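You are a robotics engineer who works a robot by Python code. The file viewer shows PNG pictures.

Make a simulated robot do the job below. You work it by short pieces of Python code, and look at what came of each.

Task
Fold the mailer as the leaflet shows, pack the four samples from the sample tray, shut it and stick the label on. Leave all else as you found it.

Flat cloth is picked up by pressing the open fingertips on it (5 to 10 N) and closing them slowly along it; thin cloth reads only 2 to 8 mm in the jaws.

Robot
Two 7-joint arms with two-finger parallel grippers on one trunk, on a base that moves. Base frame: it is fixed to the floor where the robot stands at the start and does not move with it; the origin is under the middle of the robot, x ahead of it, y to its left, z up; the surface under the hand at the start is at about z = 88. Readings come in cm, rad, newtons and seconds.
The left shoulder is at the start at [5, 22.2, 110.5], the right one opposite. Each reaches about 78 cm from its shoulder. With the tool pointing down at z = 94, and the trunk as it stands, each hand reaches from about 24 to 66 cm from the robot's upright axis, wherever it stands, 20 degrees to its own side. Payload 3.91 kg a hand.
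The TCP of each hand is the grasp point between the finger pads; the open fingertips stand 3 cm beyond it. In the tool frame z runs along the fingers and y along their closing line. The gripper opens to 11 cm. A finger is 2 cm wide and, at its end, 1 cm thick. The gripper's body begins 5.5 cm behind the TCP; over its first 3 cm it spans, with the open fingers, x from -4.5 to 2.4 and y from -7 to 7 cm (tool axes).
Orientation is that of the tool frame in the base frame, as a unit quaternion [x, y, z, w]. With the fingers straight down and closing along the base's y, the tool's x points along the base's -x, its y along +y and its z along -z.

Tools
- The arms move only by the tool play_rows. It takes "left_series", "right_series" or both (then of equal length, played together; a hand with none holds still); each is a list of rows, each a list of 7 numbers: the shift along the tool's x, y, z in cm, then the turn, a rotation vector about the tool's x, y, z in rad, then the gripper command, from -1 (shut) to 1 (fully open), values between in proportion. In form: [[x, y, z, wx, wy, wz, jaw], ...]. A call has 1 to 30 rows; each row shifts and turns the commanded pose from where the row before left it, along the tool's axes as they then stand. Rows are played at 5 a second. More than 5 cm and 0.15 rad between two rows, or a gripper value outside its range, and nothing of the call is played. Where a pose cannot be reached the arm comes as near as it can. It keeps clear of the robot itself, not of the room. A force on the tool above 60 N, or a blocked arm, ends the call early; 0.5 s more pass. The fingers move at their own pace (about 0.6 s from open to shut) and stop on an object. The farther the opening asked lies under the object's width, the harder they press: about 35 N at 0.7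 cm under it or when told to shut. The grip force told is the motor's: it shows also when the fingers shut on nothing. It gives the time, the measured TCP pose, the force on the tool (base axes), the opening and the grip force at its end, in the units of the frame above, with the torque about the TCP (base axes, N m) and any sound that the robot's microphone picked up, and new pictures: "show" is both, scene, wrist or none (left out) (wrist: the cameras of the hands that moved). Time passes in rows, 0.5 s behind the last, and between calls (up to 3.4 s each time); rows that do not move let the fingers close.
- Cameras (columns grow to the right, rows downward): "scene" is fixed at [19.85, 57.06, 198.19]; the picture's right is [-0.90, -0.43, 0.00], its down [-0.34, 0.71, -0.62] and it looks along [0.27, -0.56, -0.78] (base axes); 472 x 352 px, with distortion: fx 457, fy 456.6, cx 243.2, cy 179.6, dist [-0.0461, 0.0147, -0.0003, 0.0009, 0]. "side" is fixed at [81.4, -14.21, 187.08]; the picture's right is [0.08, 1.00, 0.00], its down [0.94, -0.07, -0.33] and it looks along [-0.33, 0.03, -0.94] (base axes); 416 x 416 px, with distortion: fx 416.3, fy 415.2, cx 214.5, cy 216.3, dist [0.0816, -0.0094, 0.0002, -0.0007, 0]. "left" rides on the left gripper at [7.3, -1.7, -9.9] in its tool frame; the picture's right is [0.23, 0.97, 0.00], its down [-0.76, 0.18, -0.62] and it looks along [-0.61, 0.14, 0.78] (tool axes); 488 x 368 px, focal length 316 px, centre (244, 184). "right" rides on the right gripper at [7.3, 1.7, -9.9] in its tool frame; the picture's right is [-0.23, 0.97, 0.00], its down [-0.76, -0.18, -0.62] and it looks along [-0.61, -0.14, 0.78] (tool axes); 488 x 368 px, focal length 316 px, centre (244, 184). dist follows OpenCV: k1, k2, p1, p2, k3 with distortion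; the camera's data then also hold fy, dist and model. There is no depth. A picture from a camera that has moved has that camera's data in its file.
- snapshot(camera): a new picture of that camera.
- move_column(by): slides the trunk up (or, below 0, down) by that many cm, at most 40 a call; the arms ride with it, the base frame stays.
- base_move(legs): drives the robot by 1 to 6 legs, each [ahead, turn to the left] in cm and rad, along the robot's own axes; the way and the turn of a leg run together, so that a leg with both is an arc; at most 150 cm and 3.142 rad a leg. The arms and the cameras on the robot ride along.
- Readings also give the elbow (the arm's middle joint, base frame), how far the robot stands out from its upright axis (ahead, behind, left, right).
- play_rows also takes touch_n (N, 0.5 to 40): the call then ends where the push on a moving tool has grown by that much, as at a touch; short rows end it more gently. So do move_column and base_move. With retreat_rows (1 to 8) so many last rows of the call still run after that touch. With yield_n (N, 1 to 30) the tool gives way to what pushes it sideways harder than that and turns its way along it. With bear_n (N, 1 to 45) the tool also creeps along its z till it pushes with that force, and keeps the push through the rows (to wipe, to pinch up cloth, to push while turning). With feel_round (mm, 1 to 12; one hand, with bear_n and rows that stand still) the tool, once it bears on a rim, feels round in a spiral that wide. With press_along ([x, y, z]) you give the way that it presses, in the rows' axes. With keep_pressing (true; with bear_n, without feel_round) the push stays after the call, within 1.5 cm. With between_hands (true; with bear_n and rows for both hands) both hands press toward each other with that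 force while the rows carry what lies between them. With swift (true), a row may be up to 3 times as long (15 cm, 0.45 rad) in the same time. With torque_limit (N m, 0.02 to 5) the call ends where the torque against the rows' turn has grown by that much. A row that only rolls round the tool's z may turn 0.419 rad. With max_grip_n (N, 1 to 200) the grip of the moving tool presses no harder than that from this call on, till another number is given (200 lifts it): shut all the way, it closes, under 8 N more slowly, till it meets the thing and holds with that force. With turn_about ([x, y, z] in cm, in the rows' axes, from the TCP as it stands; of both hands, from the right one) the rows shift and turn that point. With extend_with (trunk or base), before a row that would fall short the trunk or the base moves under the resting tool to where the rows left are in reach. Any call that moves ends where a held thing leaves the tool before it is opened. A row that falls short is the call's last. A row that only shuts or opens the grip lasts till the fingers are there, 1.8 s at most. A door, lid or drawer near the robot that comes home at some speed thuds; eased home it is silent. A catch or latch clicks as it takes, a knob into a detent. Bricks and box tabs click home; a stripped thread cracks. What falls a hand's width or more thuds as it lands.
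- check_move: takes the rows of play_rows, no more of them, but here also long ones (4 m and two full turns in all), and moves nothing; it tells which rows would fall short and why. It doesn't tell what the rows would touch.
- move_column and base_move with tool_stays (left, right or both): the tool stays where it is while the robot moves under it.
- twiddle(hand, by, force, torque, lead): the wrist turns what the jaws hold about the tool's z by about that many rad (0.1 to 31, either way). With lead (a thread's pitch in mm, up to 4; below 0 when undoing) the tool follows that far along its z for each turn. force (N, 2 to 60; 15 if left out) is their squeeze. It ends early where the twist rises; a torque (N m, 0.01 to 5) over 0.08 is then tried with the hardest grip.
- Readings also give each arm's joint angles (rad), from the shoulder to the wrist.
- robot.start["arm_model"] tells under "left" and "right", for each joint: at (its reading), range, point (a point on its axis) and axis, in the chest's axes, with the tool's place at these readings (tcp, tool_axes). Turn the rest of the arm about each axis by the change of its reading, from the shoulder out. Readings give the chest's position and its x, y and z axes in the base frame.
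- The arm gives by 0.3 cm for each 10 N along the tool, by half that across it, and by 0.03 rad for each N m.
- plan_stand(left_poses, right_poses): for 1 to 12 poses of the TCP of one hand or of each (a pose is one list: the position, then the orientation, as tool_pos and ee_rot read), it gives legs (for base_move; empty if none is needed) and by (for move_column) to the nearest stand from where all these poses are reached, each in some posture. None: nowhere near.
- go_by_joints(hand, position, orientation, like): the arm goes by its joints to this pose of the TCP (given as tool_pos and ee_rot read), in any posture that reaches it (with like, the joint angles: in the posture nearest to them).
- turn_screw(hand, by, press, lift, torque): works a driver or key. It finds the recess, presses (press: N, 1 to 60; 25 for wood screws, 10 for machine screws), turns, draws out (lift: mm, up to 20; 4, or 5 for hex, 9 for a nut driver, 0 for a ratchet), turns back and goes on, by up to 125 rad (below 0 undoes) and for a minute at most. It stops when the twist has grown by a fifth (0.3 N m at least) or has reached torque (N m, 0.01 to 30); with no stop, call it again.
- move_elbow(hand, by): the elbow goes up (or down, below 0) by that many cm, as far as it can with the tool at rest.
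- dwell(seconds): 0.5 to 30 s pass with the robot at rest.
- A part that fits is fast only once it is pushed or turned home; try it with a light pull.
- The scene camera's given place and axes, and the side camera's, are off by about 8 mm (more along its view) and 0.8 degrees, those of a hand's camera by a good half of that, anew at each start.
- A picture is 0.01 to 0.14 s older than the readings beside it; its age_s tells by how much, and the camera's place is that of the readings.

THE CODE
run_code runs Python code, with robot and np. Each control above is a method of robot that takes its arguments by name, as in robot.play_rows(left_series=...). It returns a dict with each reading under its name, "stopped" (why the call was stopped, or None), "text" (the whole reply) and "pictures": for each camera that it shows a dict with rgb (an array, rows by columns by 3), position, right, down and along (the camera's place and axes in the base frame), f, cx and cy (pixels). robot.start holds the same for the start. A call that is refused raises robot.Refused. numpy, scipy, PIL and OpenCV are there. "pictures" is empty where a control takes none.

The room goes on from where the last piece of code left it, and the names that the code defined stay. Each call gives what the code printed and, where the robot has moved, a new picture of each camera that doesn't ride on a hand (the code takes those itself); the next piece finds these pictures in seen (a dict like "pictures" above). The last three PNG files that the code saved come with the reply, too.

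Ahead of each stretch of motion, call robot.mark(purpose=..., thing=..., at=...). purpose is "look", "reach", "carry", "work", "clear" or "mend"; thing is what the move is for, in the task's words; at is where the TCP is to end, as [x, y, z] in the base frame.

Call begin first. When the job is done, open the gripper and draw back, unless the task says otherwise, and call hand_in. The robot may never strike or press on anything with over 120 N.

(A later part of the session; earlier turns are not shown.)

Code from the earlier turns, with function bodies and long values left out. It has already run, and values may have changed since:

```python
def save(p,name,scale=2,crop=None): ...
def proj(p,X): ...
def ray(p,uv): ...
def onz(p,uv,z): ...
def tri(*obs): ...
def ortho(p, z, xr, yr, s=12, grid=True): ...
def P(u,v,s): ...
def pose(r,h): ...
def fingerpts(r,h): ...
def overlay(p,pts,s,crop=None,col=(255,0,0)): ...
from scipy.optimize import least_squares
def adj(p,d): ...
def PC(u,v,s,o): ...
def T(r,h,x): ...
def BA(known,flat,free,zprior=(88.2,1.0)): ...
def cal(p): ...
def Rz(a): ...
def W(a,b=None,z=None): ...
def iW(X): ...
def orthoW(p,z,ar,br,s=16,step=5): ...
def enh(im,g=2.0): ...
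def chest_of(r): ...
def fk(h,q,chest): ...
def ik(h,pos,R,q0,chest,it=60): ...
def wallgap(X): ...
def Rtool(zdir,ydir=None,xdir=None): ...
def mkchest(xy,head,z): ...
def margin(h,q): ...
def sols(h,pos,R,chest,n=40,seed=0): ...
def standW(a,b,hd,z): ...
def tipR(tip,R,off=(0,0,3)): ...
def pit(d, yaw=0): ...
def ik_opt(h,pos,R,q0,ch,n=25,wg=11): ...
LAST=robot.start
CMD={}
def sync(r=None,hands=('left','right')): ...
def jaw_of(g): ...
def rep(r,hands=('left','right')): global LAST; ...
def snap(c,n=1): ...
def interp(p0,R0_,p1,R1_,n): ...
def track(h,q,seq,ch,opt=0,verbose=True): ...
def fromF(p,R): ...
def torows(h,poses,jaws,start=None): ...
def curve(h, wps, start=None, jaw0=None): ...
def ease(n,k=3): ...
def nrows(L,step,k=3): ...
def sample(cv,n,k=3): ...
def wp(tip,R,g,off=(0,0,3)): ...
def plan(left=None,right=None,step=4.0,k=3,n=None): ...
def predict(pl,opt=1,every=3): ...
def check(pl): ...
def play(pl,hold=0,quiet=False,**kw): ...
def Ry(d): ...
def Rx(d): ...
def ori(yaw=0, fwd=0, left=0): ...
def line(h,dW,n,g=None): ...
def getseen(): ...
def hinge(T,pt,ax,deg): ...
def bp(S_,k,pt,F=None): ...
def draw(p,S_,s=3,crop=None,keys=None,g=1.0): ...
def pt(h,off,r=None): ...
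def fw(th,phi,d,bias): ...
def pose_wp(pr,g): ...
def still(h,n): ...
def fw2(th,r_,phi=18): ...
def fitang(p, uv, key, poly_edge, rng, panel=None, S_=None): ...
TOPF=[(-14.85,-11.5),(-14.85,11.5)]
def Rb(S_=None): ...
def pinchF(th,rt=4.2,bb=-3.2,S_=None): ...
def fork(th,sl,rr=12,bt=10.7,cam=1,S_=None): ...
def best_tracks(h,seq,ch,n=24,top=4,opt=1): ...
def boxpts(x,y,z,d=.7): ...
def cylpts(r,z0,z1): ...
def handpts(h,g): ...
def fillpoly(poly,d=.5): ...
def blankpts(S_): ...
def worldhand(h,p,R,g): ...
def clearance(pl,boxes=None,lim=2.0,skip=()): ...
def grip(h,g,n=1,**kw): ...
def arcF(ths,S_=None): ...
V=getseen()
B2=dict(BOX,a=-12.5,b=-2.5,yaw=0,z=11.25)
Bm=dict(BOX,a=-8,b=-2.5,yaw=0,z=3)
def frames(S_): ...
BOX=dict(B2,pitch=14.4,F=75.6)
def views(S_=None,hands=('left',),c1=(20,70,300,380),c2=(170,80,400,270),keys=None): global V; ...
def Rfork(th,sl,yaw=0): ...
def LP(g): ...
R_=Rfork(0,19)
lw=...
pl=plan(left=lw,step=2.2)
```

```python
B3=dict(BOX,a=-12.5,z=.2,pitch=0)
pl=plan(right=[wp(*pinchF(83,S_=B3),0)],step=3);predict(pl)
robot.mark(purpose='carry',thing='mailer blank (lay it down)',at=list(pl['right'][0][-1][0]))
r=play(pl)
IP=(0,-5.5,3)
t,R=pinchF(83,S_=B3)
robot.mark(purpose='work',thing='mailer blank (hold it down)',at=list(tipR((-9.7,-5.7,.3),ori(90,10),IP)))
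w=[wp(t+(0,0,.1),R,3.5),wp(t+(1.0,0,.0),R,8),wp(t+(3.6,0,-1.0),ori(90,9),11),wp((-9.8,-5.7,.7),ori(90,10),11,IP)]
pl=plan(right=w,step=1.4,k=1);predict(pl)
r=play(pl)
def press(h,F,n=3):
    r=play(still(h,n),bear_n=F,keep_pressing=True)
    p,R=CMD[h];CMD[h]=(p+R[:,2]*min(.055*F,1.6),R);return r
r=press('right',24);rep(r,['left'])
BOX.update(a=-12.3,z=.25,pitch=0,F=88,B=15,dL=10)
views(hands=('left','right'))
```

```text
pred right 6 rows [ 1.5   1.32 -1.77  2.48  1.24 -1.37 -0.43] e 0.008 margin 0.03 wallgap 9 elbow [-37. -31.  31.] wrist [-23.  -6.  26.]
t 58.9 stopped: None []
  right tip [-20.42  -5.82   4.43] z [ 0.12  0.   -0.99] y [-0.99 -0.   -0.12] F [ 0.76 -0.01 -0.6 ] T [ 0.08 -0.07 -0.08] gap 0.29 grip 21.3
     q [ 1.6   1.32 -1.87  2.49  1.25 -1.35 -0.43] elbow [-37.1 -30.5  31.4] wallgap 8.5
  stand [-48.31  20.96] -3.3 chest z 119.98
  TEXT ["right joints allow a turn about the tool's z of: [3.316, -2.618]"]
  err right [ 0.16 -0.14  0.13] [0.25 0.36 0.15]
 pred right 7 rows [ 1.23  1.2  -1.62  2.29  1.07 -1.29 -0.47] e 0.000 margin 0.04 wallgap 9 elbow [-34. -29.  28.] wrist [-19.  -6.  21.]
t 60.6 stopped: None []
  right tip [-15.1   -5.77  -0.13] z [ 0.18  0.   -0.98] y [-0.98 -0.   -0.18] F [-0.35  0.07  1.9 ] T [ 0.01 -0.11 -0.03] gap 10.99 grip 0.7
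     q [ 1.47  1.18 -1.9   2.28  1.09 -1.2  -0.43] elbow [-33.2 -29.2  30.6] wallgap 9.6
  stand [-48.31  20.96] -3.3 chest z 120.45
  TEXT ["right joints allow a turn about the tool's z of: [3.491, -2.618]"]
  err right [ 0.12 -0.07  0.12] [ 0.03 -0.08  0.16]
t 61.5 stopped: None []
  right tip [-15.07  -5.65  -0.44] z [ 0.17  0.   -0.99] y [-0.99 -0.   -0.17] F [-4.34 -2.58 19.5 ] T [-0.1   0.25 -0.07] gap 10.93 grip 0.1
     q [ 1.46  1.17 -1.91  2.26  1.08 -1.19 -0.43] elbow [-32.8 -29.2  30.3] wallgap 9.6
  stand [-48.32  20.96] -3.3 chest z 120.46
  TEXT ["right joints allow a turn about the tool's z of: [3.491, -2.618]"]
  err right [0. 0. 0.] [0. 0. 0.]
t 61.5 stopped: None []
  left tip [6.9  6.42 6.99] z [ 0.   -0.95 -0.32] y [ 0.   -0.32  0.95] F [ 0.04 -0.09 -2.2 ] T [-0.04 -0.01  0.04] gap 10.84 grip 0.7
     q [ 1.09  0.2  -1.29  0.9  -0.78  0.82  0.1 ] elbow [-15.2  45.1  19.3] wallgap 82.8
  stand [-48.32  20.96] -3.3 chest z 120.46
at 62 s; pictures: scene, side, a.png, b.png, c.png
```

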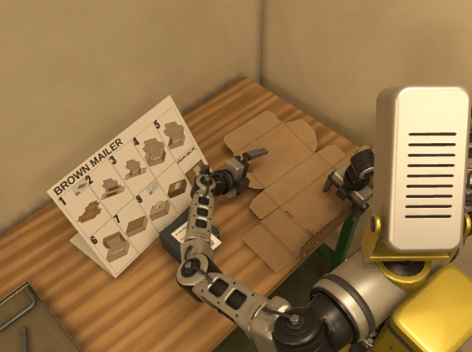

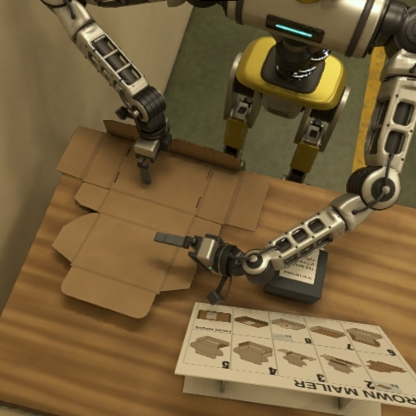

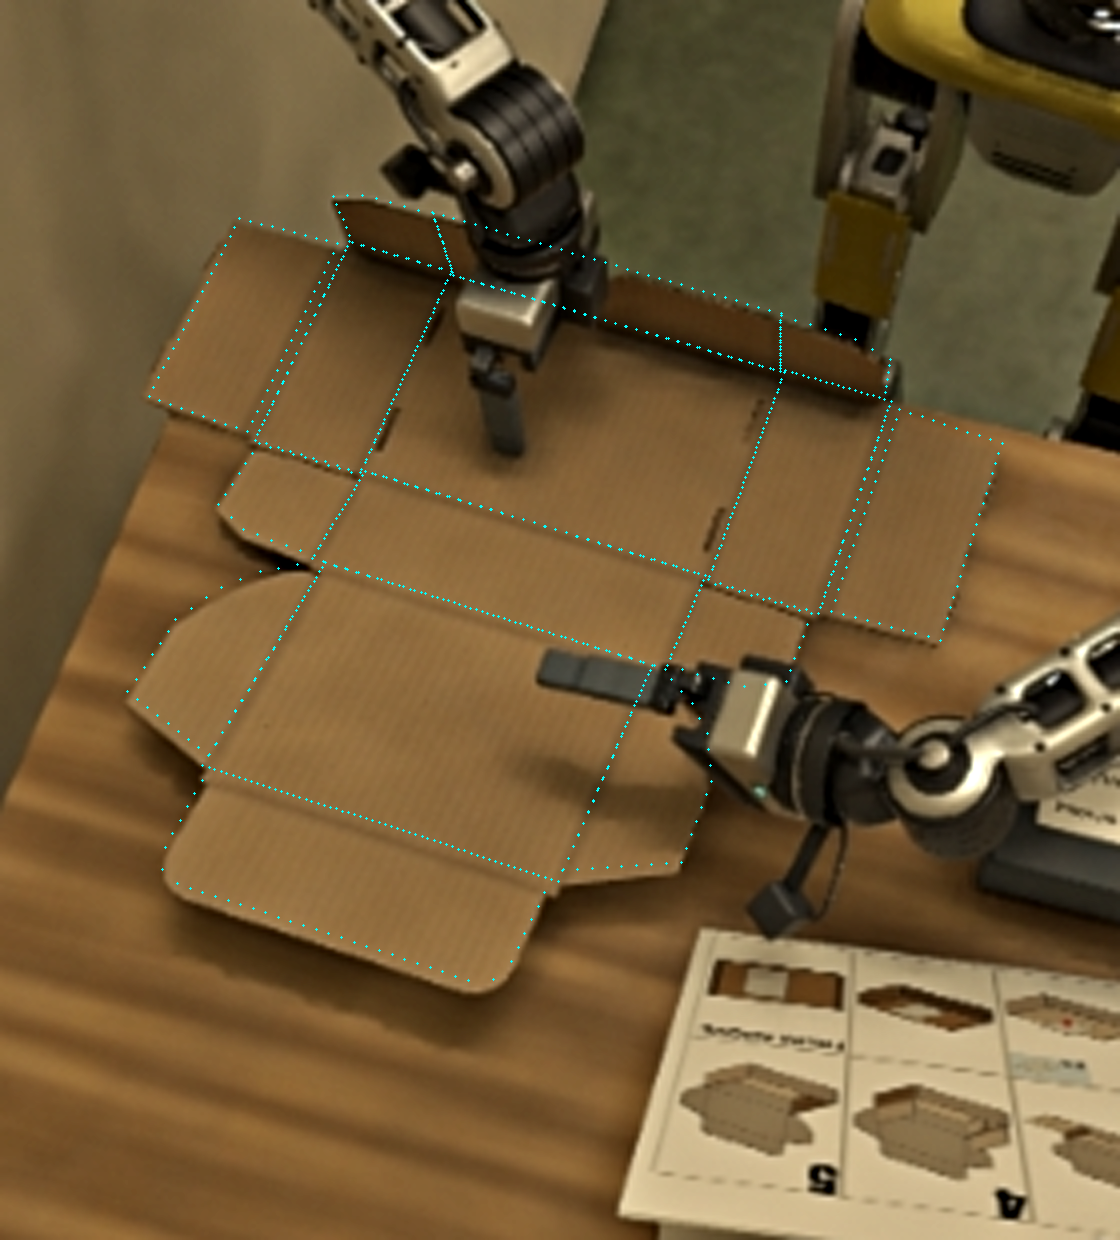

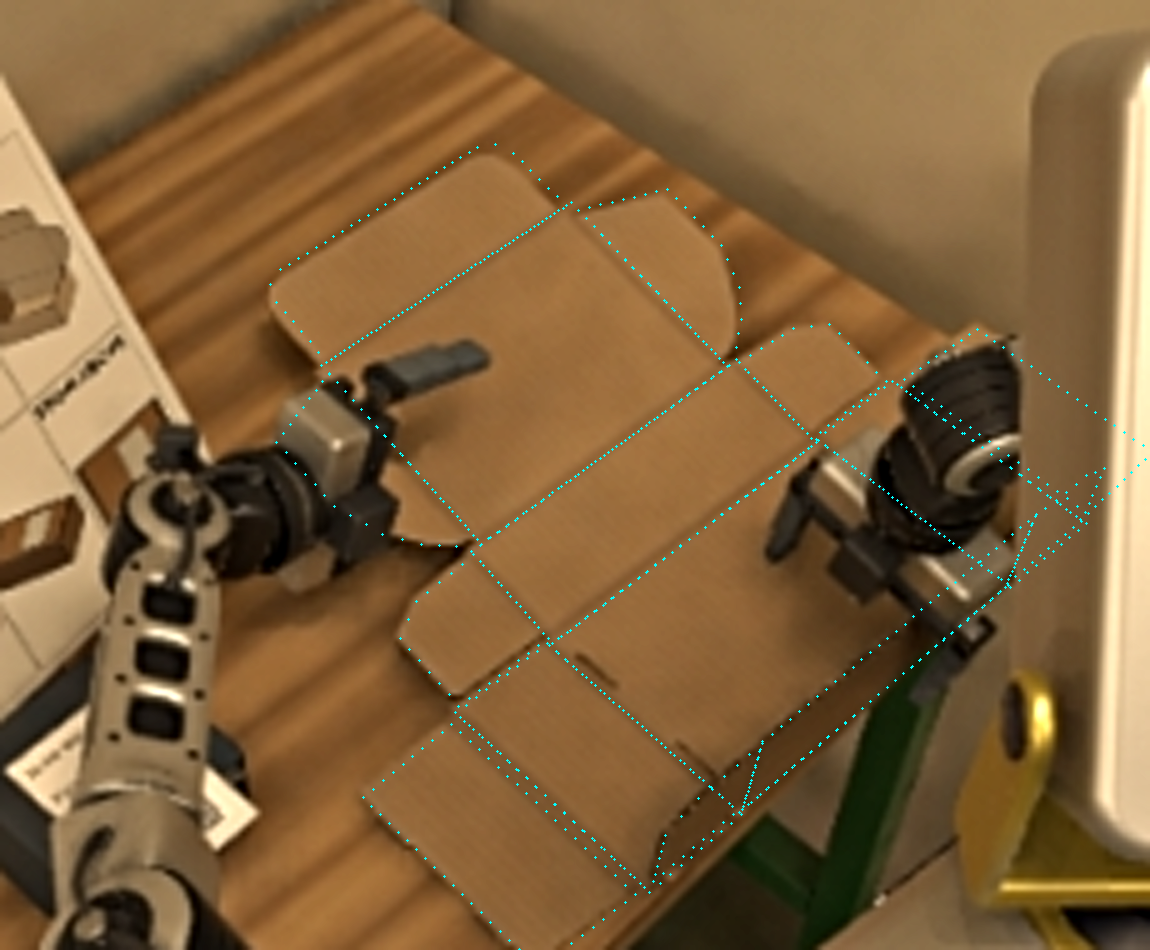

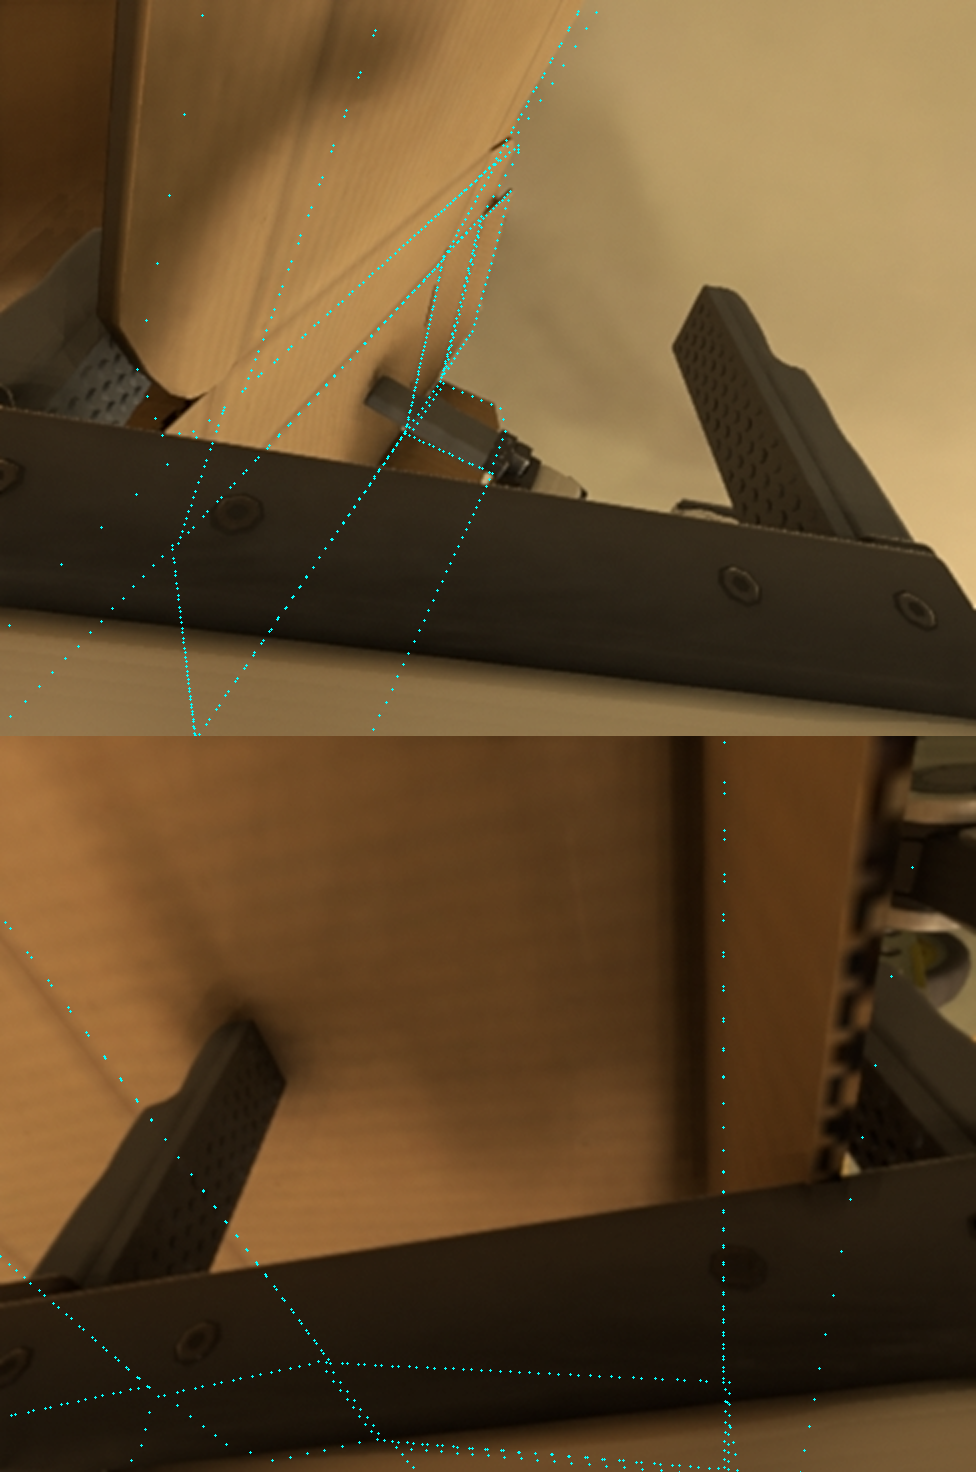

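```python
p,R=CMD['right'];ip=iW(p+R@np.array(IP));print(ip)
pl=plan(right=[wp(ip+(-.25,0,.35),ori(90,1.5),11,IP)],n=3,k=1)
r=play(pl)
r=press('right',20);print(pt('right',IP))
BOX.update(a=-12.1,b=-2.55,B=13,dL=3)
views(hands=('left','right'))
```

```text
[-9.42 -5.63 -0.79]
t 62.6 stopped: None []
  right tip [-15.08  -5.77   0.06] z [ 0.04  0.01 -1.  ] y [-1.    0.   -0.04] F [ 1.52 -0.01  5.5 ] T [-0.03 -0.27 -0.03] gap 10.99 grip 0.0
     q [ 1.49  1.12 -1.87  2.18  1.29 -1.26 -0.53] elbow [-31.7 -28.5  30.6] wallgap 10.2
  stand [-48.3   20.97] -3.3 chest z 120.43
  TEXT ["right joints allow a turn about the tool's z of: [3.491, -2.443]"]
  err right [ 0.06 -0.16  0.64] [ 0.35 -0.66 -0.09]
t 63.4 stopped: None []
  right tip [-15.17  -5.8   -0.05] z [ 0.06  0.   -1.  ] y [-1.    0.   -0.06] F [-2.88 -0.88 16.9 ] T [-0.03 -0.88  0.03] gap 10.95 grip 0.1
     q [ 1.48  1.12 -1.87  2.19  1.26 -1.25 -0.51] elbow [-31.6 -28.7  30.3] wallgap 10.0
  stand [-48.31  20.96] -3.3 chest z 120.55
  TEXT ["right joints allow a turn about the tool's z of: [3.491, -2.443]"]
  err right [0. 0. 0.] [0. 0. 0.]
[-9.68 -5.82  0.27]
at 63 s; pictures: scene, side, a.png, b.png, c.png
```

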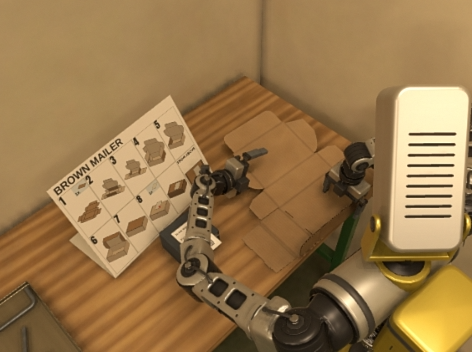

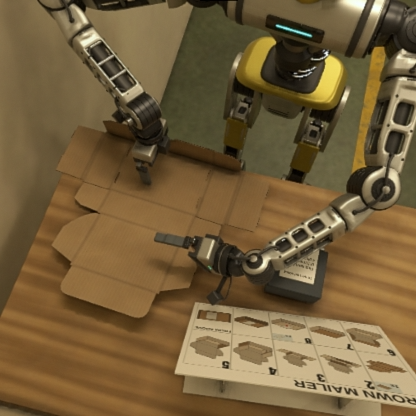

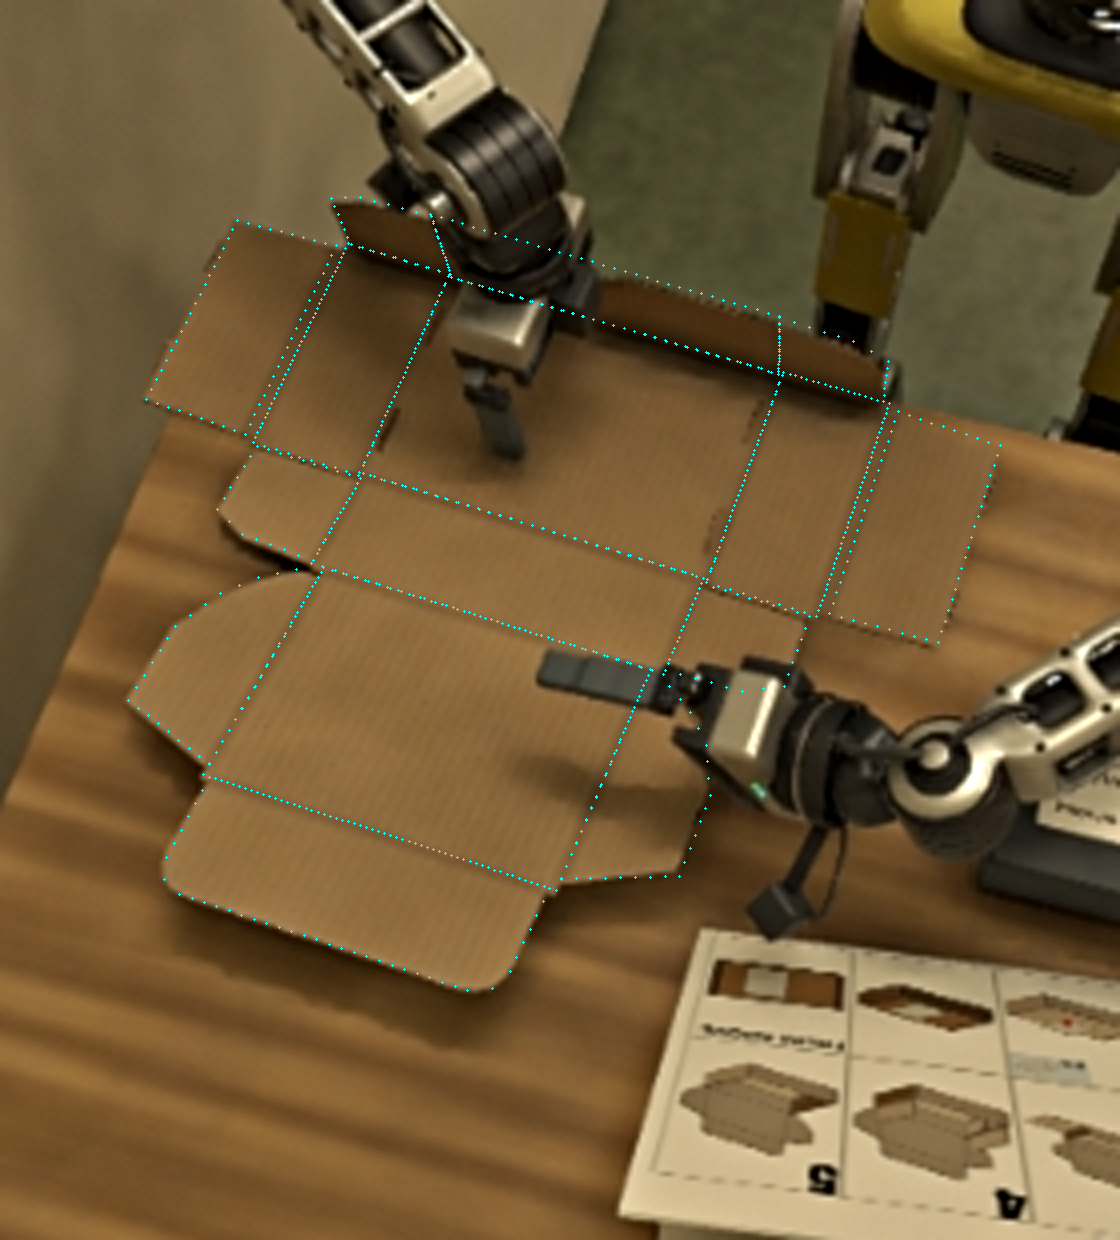

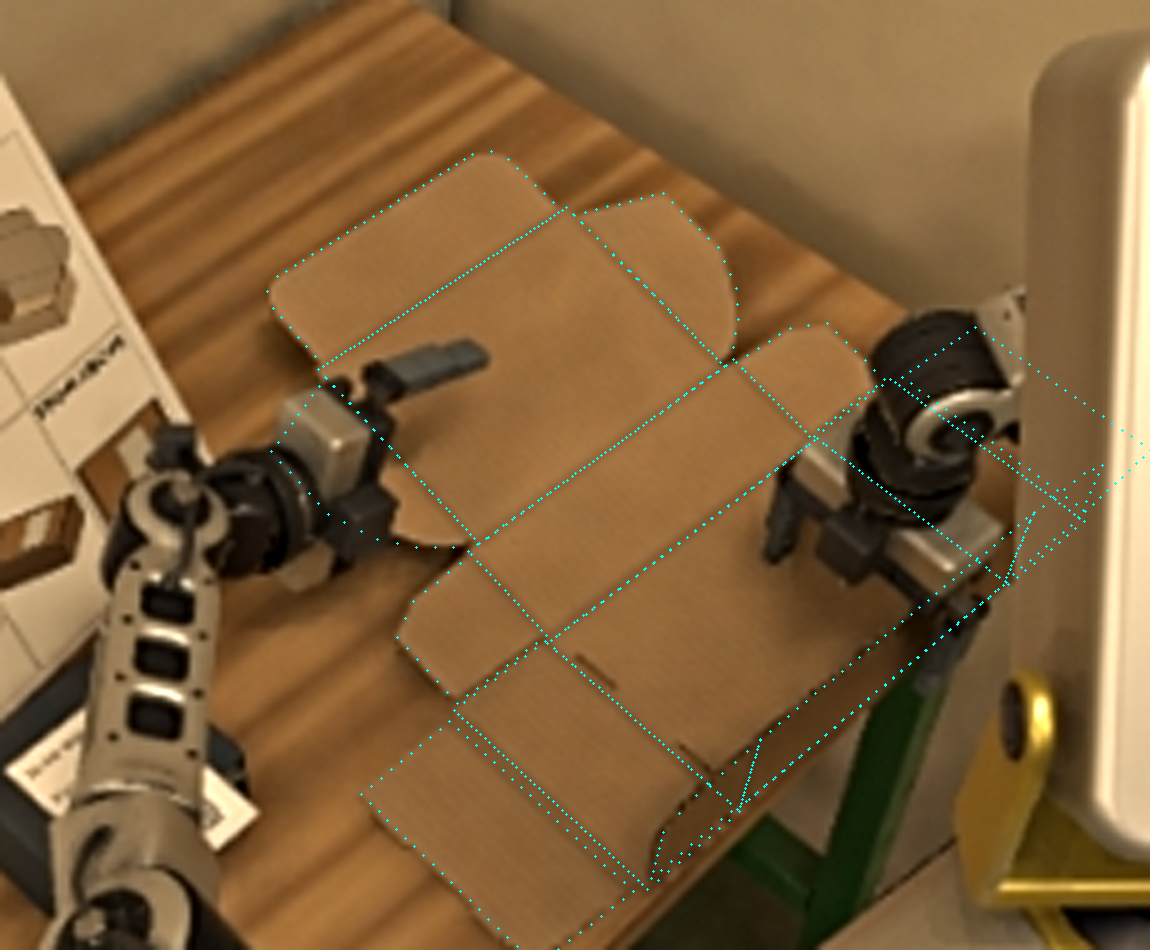

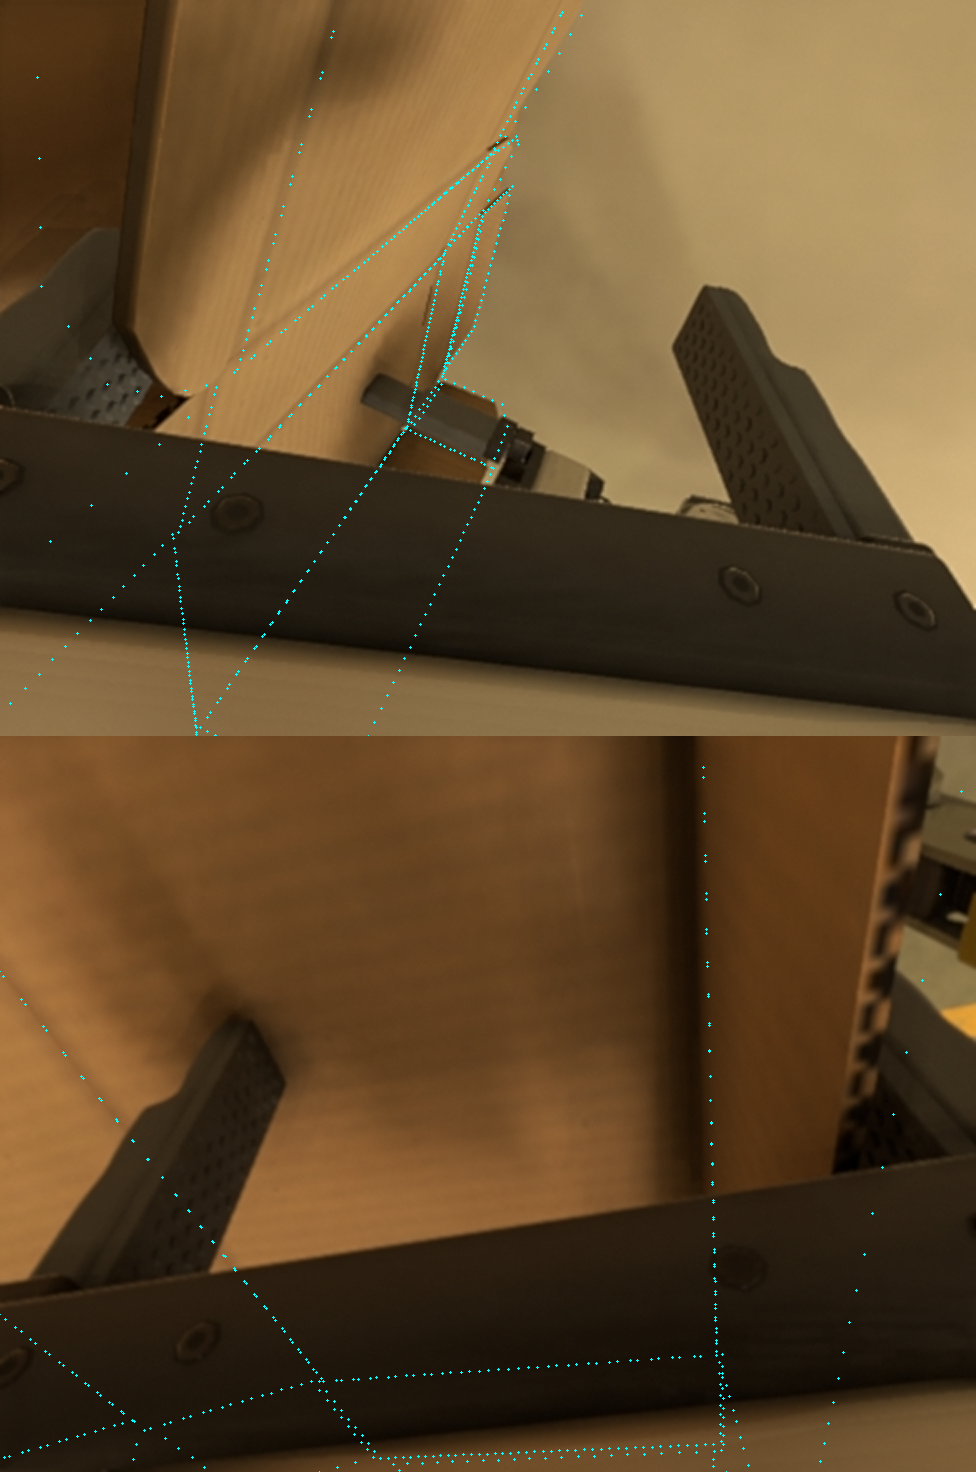

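```python
print('front',fitang(V['right'],P(897,200,2),'F',TOPF,(70,110)))
BOX['F']=90.5
def swing(th,sl,g,rr=12.3,bt=10.3,roll=None):
    S2=dict(BOX,B=th,L=0);t=bp(S2,'L',(7.55+rr,bt,-.2))
    return wp(t,Rfork(th if roll is None else roll,sl,BOX['yaw']),g,LP(g))
lw=[swing(18,18,11,11.8,10.6,roll=10),swing(32,12,10,12.1,10.4,roll=28),swing(48,6,7.5),swing(65,4,5),swing(82,4,4),swing(100,4,4,12.1)]
pl=plan(left=lw,step=3.6,k=2);check(pl)
def lidbox(pl,S_=None):
    out=[]
    for (p,R),j in zip(*pl['left']):
        t=iW(p+R@np.array(LP((j+1)*5.5)));out.append(dict(S_ or BOX,B=np.degrees(np.arctan2(t[2]-.25,t[0]-BOX['a']-7.55))+1,dL=0))
    return out
clearance(pl,lidbox(pl),skip=[('left','fingers'),('right','fingers')])
```

```text
front (np.float64(0.5992456928654044), np.float64(90.0))
 pred left 17 rows [ 0.66  0.51 -1.13  1.76 -0.83  0.39 -1.68] e 0.000 margin 0.62 wallgap 65 elbow [-24.  55.  12.] wrist [-10.  30.  12.]
every row is in reach
 clearance<2.0: {'left/fingers/table': (1.3, 0), 'right/body/F': (0.2, 0), 'right/fingers/table': (-0.8, 16), 'left/body/dL': (1.9, 10), 'left/wrist/dispenser': (1.0, 13), 'left/body/eBL': (1.8, 16)}
at 63 s; pictures: scene, side
```

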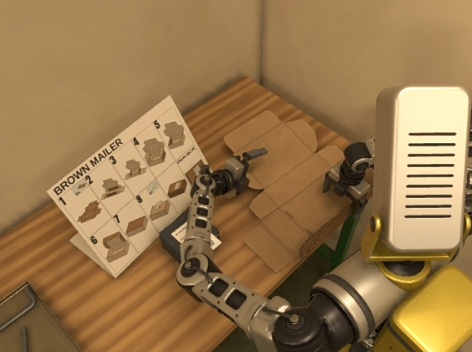

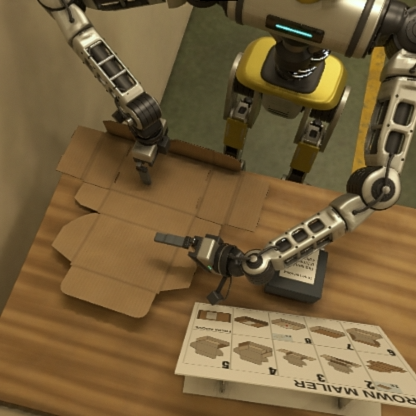

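```python
def Rfork(th,sl,yaw=0,psi=0):
    F=Rz(np.radians(yaw))@Ry(-th);s=np.radians(sl);q=np.radians(psi)
    z=F@[-np.sin(q),-np.cos(s)*np.cos(q),-np.sin(s)*np.cos(q)]
    return Rtool(z,ydir=F@[0,-np.sin(s),np.cos(s)])
def swing(th,sl,g,rr=12.3,bt=10.3,roll=None,psi=14):
    S2=dict(BOX,B=th,L=0);t=bp(S2,'L',(7.55+rr,bt,-.2))
    return wp(t,Rfork(th if roll is None else roll,sl,BOX['yaw'],psi),g,LP(g))
lw=[swing(18,18,11,11.8,10.6,roll=10,psi=0),swing(32,13,10,12.1,10.4,roll=28,psi=5),swing(48,8,7.5,psi=10),swing(65,5,5),swing(82,4,4),swing(100,4,4,12.1)]
pl=plan(left=lw,step=3.6,k=2);predict(pl)
clearance(pl,lidbox(pl),skip=[('left','fingers'),('right','fingers')],lim=3)
robot.mark(purpose='work',thing='back wall of the mailer (fold up)',at=list(lw[-1][0]))
r=play(pl,hold=2);rep(r,['right'])
BOX.update(B=97,L=6,dL=3)
views(hands=('left','right'))
```

```text
pred left 17 rows [ 0.92  0.58 -1.34  1.89 -1.57  0.3  -0.75] e 0.000 margin 0.62 wallgap 65 elbow [-20.  56.  17.] wrist [-11.  29.  17.]
 clearance<3.0: {'left/body/dL': (1.1, 16), 'left/fingers/table': (1.3, 0), 'right/body/F': (0.2, 0), 'right/fingers/table': (-0.8, 16), 'right/body/L': (2.4, 16), 'right/body/B': (2.8, 16)}
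t 67.4 stopped: None []
  left tip [-8.35  7.64 12.1 ] z [ 0.11 -0.97 -0.22] y [-0.98 -0.08 -0.17] F [0.85 0.03 1.6 ] T [-0.03 -0.04  0.02] gap 3.94 grip 1.0
     q [ 0.9   0.58 -1.32  1.9  -1.58  0.31 -0.74] elbow [-20.4  56.1  16.7] wallgap 94.2
  stand [-48.31  20.96] -3.3 chest z 120.53
  TEXT ["left joints allow a turn about the tool's z of: [2.269, -6.283]"]
  err left [0.05 0.03 0.23] [-0.32  0.05  0.36]
t 67.4 stopped: None []
  right tip [-14.9   -5.82  -0.06] z [ 0.07 -0.   -1.  ] y [-1.    0.01 -0.07] F [-2.06 -2.6  19.  ] T [-0.05 -1.08 -0.19] gap 10.96 grip 0.1
     q [ 1.48  1.13 -1.87  2.19  1.24 -1.25 -0.5 ] elbow [-31.9 -28.5  30.6] wallgap 10.2
  stand [-48.31  20.96] -3.3 chest z 120.53
at 67 s; pictures: scene, side, a.png, b.png, c.png
```

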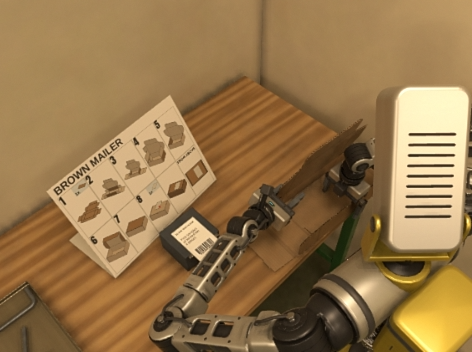

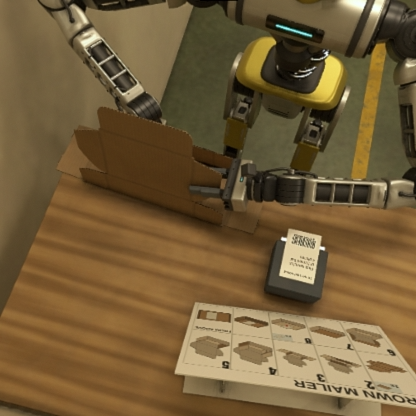

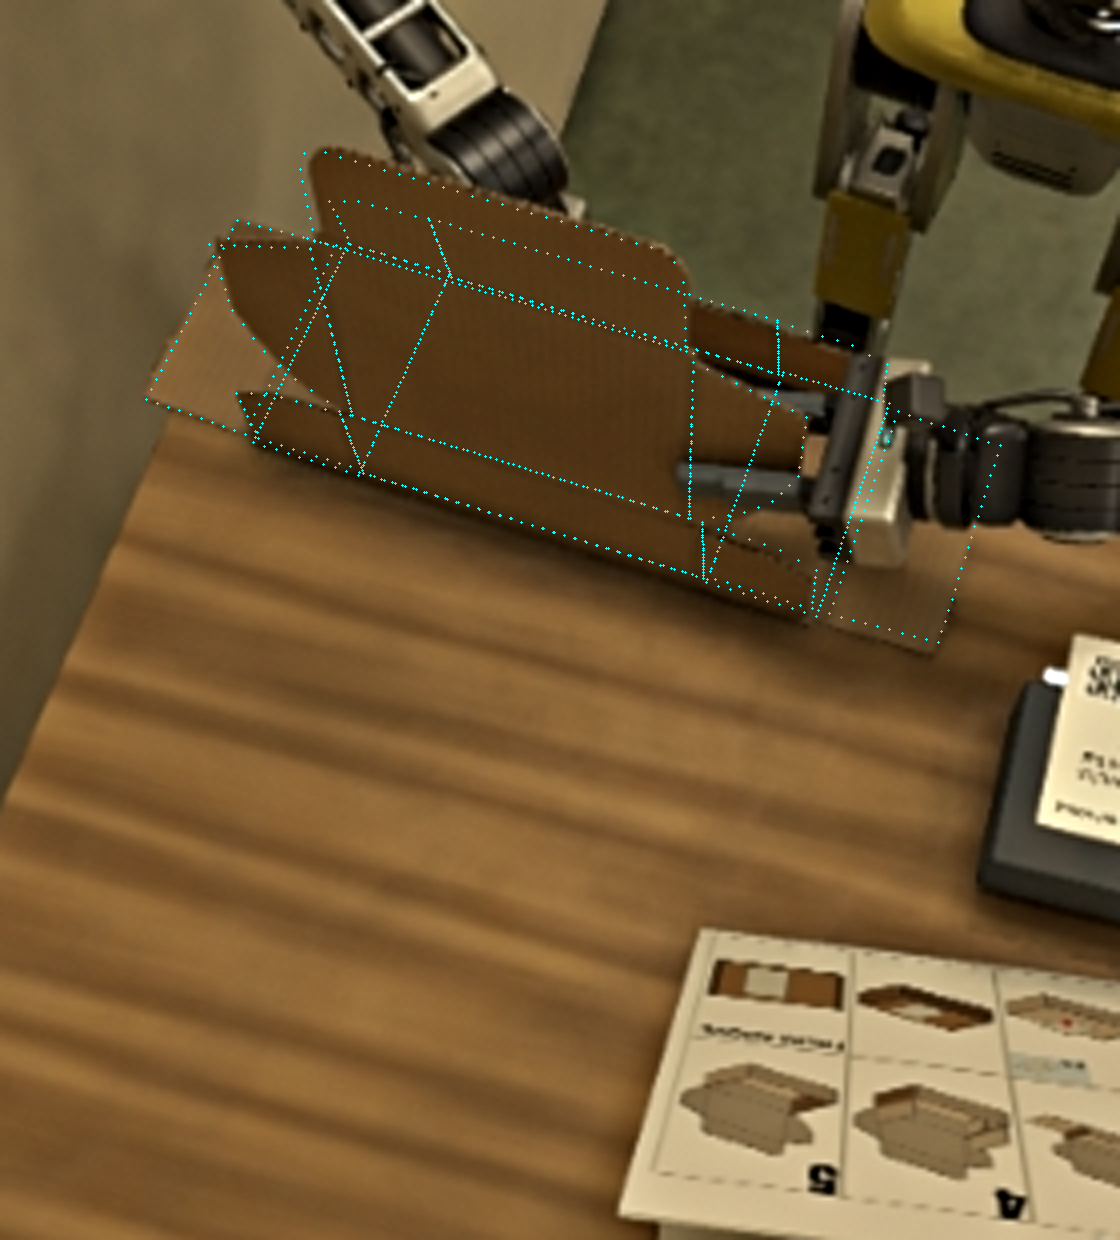

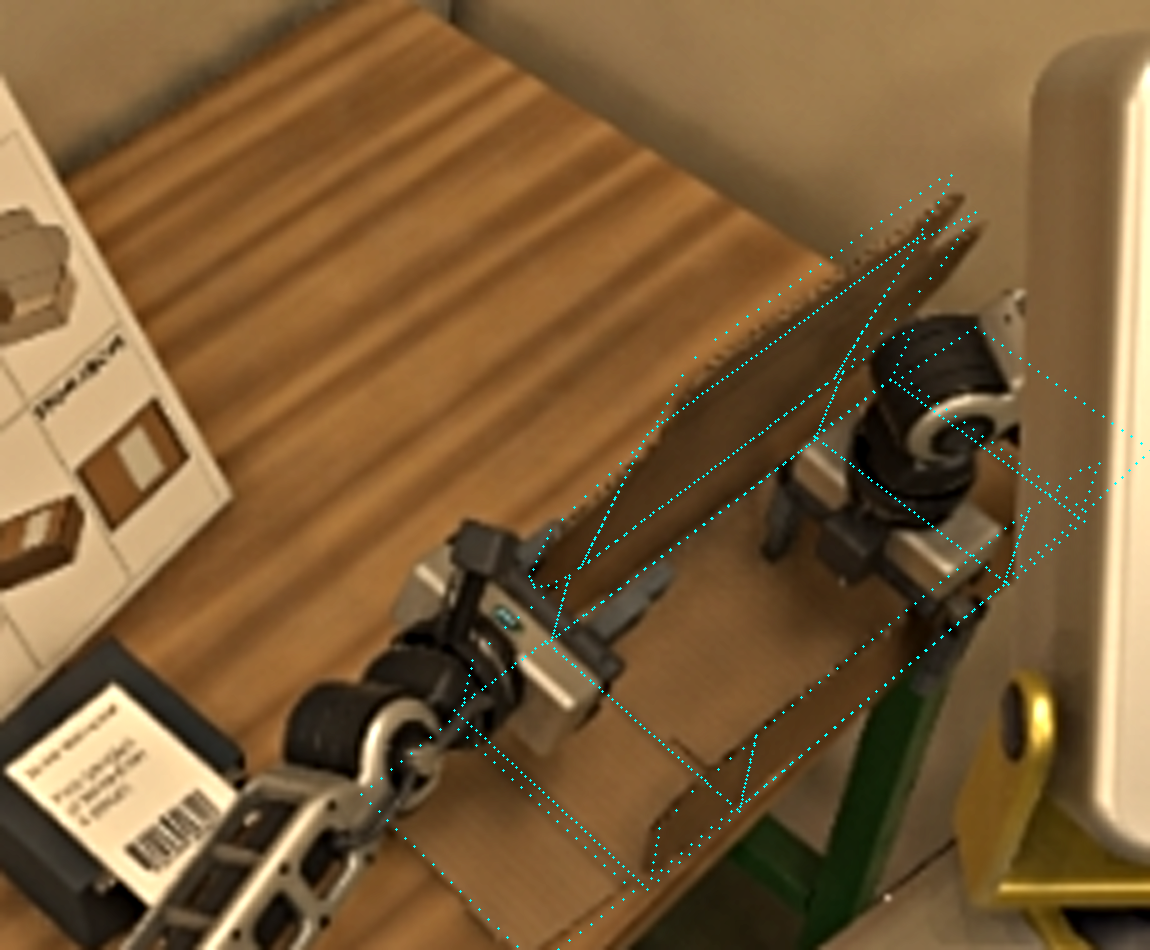

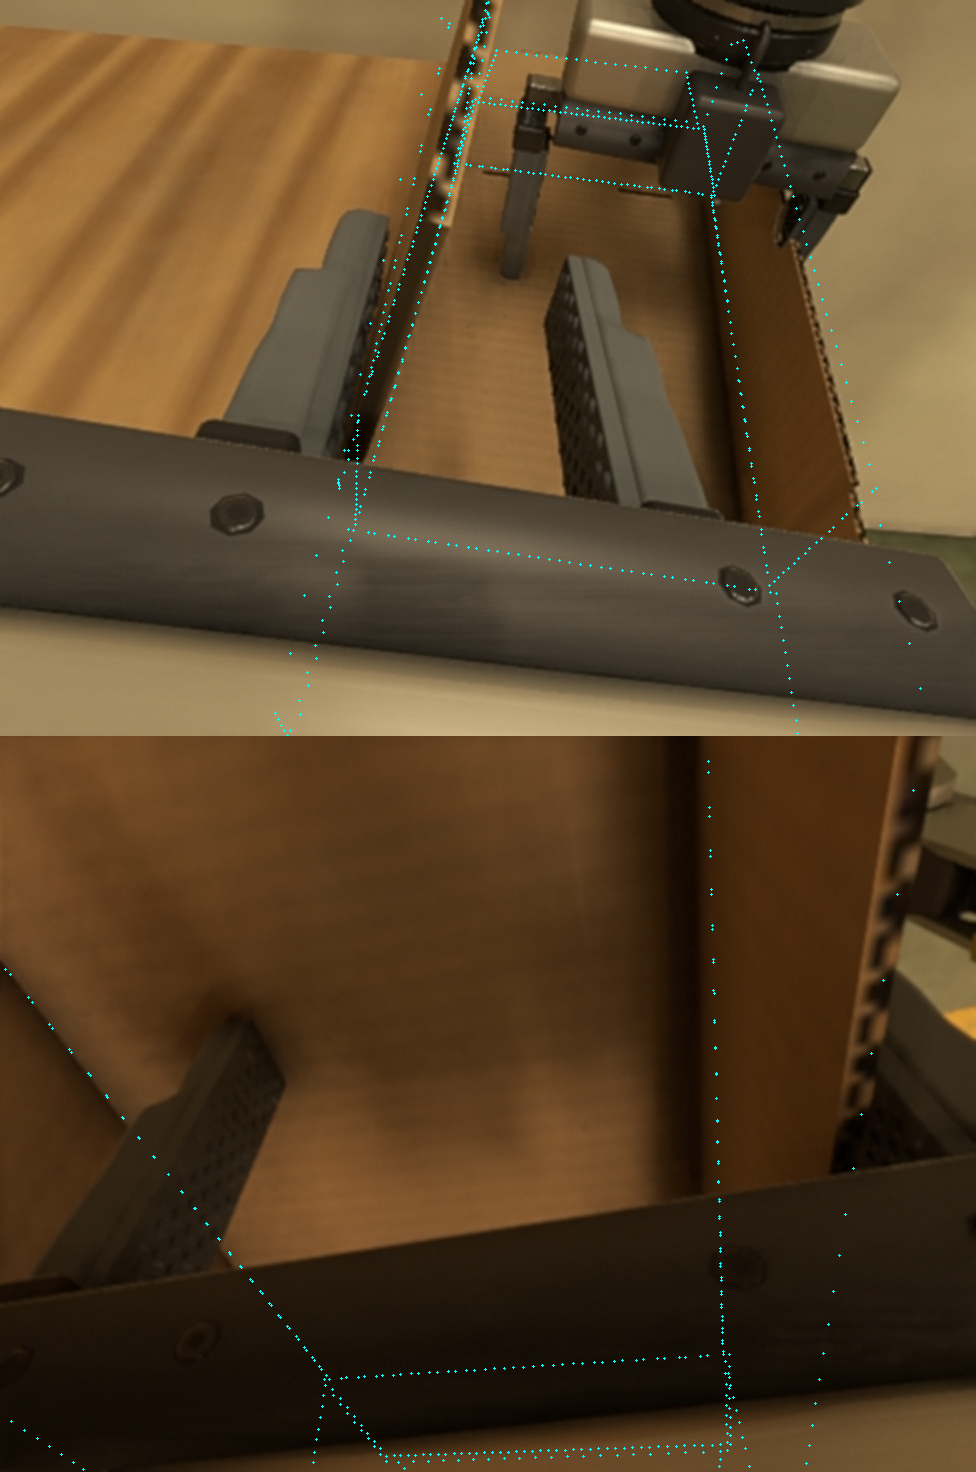

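```python
def fit(obs,keys,S_=None,sig=None,upd=True):
    # obs: (cam, pixel, panel, point) or (cam, pixel, panel, [p0,p1]) for a pixel on an edge
    S0=dict(S_ or BOX);sg=dict(a=1.5,b=1.5,yaw=3,z=.3,pitch=5,roll=5);sg.update(sig or {})
    def res(x):
        S1=dict(S0,**dict(zip(keys,x)));F=frames(S1);o=[]
        for p,uv,k,q in obs:
            X=bp(S1,k,q,F)
            if X.ndim==1: o+=list(proj(p,W(X))-uv)
            else:
                u=proj(p,W(X));d=(u[1]-u[0])/np.linalg.norm(u[1]-u[0]);o.append(d[0]*(uv-u[0])[1]-d[1]*(uv-u[0])[0])
        return np.r_[o,[(x[i]-S0.get(k,0))/sg.get(k,20) for i,k in enumerate(keys)]]
    s=least_squares(res,[S0.get(k,0) for k in keys],loss='soft_l1')
    out=dict(zip(keys,np.round(s.x,2).tolist()));print(' fit',out,'res',s.fun[:-len(keys)].round(1))
    if upd: BOX.update(out)
    return out
BOX.update(a=-11.95,b=-2.5,yaw=-.9)
pl=plan(left=[swing(84,4,4),swing(67,5,4)],step=3.8,k=2);predict(pl)
r=play(pl)
p,R=pose(LAST,'right');tc=pt('right',(0,0,3))
RV=ori(89,0);tgt=bp(BOX,'base',(1.0,-23.3));print(tgt)
w=[wp(tc+(0,-.5,1.5),ori(89,1),11),wp((tc[0],-15,1.7),RV,11),wp((tc[0]+.2,-23.5,1.7),RV,11),wp((tgt[0]-1,tgt[1],1.5),RV,9.5),wp((tgt[0],tgt[1],.7),RV,9)]
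pl=plan(right=w,step=3.5,k=2);predict(pl);clearance(pl,dict(BOX,B=67,L=0),skip=[('left','fingers')])
```

```text
pred left 7 rows [ 1.08  0.45 -1.33  1.46 -0.84  0.61 -0.84] e 0.000 margin 0.65 wallgap 67 elbow [-17.  52.  20.] wrist [-0. 29. 18.]
t 69.9 stopped: None []
  left tip [-0.94  7.48 12.46] z [-0.02 -0.97 -0.25] y [-0.92 -0.08  0.39] F [ 0.98 -0.02 -0.6 ] T [ 0.01 -0.02 -0.02] gap 3.96 grip 0.1
     q [ 0.96  0.42 -1.15  1.47 -1.06  0.69 -0.72] elbow [-18.1  51.6  17.2] wallgap 89.6
  stand [-48.31  20.96] -3.3 chest z 120.53
  TEXT ["left joints allow a turn about the tool's z of: [2.269, -5.061]"]
  err left [0.12 0.02 0.17] [-0.25 -0.23  0.46]
[-11.32 -25.81   0.25]
 pred right 9 rows [ 1.19  1.36 -1.45  1.66  1.47 -1.33 -1.31] e 0.000 margin 0.35 wallgap 8 elbow [-39. -31.  30.] wrist [-11. -26.  23.]
 clearance<2.0: {'right/body/F': (0.9, 0), 'right/fingers/base': (0.2, 0), 'right/fingers/F': (0.7, 3), 'right/fingers/table': (0.4, 0), 'right/fingers/eFR': (0.6, 5), 'right/fingers/sR': (1.5, 5), 'right/fingers/p1R': (1.5, 5), 'right/fingers/p2R': (0.5, 8), 'right/cam/wall': (1.7, 8)}
at 70 s; pictures: scene, side
```

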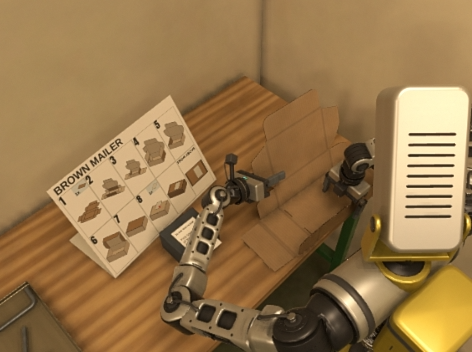

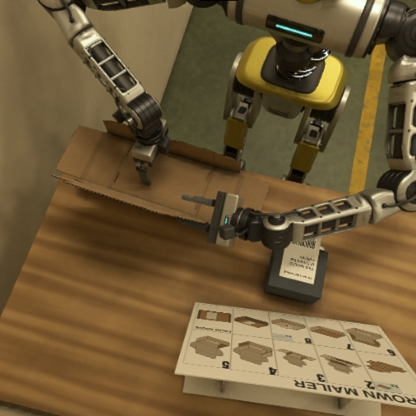

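```python
tgt=bp(BOX,'base',(1.0,-22.6))
w=[wp(tc+(-.2,-.5,1.6),ori(89,1),11),wp((tc[0]-.5,-15,1.8),RV,11),wp((tc[0]-.3,-23.4,1.8),RV,11),wp((tgt[0]-1.2,tgt[1],1.6),RV,9.5),wp((tgt[0],tgt[1],.9),RV,9)]
pl=plan(right=w,step=3.5,k=2)
robot.mark(purpose='reach',thing='side flap of the mailer (hold it down)',at=list(w[-1][0]))
r=play(pl);sync(hands=['right'])
r=play(line('right',(0,0,-(pt('right',(0,0,3))[2]-.05)),2))
r=press('right',28)
BOX.update(B=64,L=3)
views(hands=('left','right'))
```

```text
t 72.2 stopped: None []
  right tip [-11.58 -24.96   0.93] z [-0.04  0.   -1.  ] y [-1.    0.02  0.04] F [-0.08 -0.58  0.  ] T [-0.02 -0.01  0.01] gap 8.99 grip 0.0
     q [ 1.44  1.34 -1.75  1.67  1.52 -1.3  -1.28] elbow [-37.7 -30.8  31.6] wallgap 8.3
  stand [-48.31  20.96] -3.3 chest z 121.11
  TEXT ["right joints allow a turn about the tool's z of: [4.189, -1.745]"]
  err right [-0.17  0.14  0.03] [0.17 2.1  0.08]
t 72.9 stopped: None []
  right tip [-11.51 -25.06   0.35] z [-0.03  0.   -1.  ] y [-1.    0.02  0.03] F [-2.12 -0.89  7.7 ] T [-0.05 -0.28  0.01] gap 8.94 grip 0.0
     q [ 1.43  1.33 -1.76  1.66  1.51 -1.28 -1.28] elbow [-37.9 -30.8  31.7] wallgap 8.3
  stand [-48.31  20.96] -3.3 chest z 121.16
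  TEXT ["right joints allow a turn about the tool's z of: [4.189, -1.745]"]
  err right [ 0.04 -0.1   0.3 ] [ 0.03 -0.57 -0.  ]
t 73.7 stopped: None []
  right tip [-11.48 -24.97   0.28] z [-0. -0. -1.] y [-1.    0.01  0.  ] F [-7.67 -1.37 27.1 ] T [-0.04 -0.54  0.13] gap 8.88 grip 0.0
     q [ 1.42  1.34 -1.75  1.67  1.5  -1.25 -1.28] elbow [-38.  -30.8  31.4] wallgap 8.3
  stand [-48.32  20.96] -3.3 chest z 121.12
  TEXT ["right joints allow a turn about the tool's z of: [4.189, -1.745]"]
  err right [0. 0. 0.] [0. 0. 0.]
at 74 s; pictures: scene, side, a.png, b.png, c.png
```

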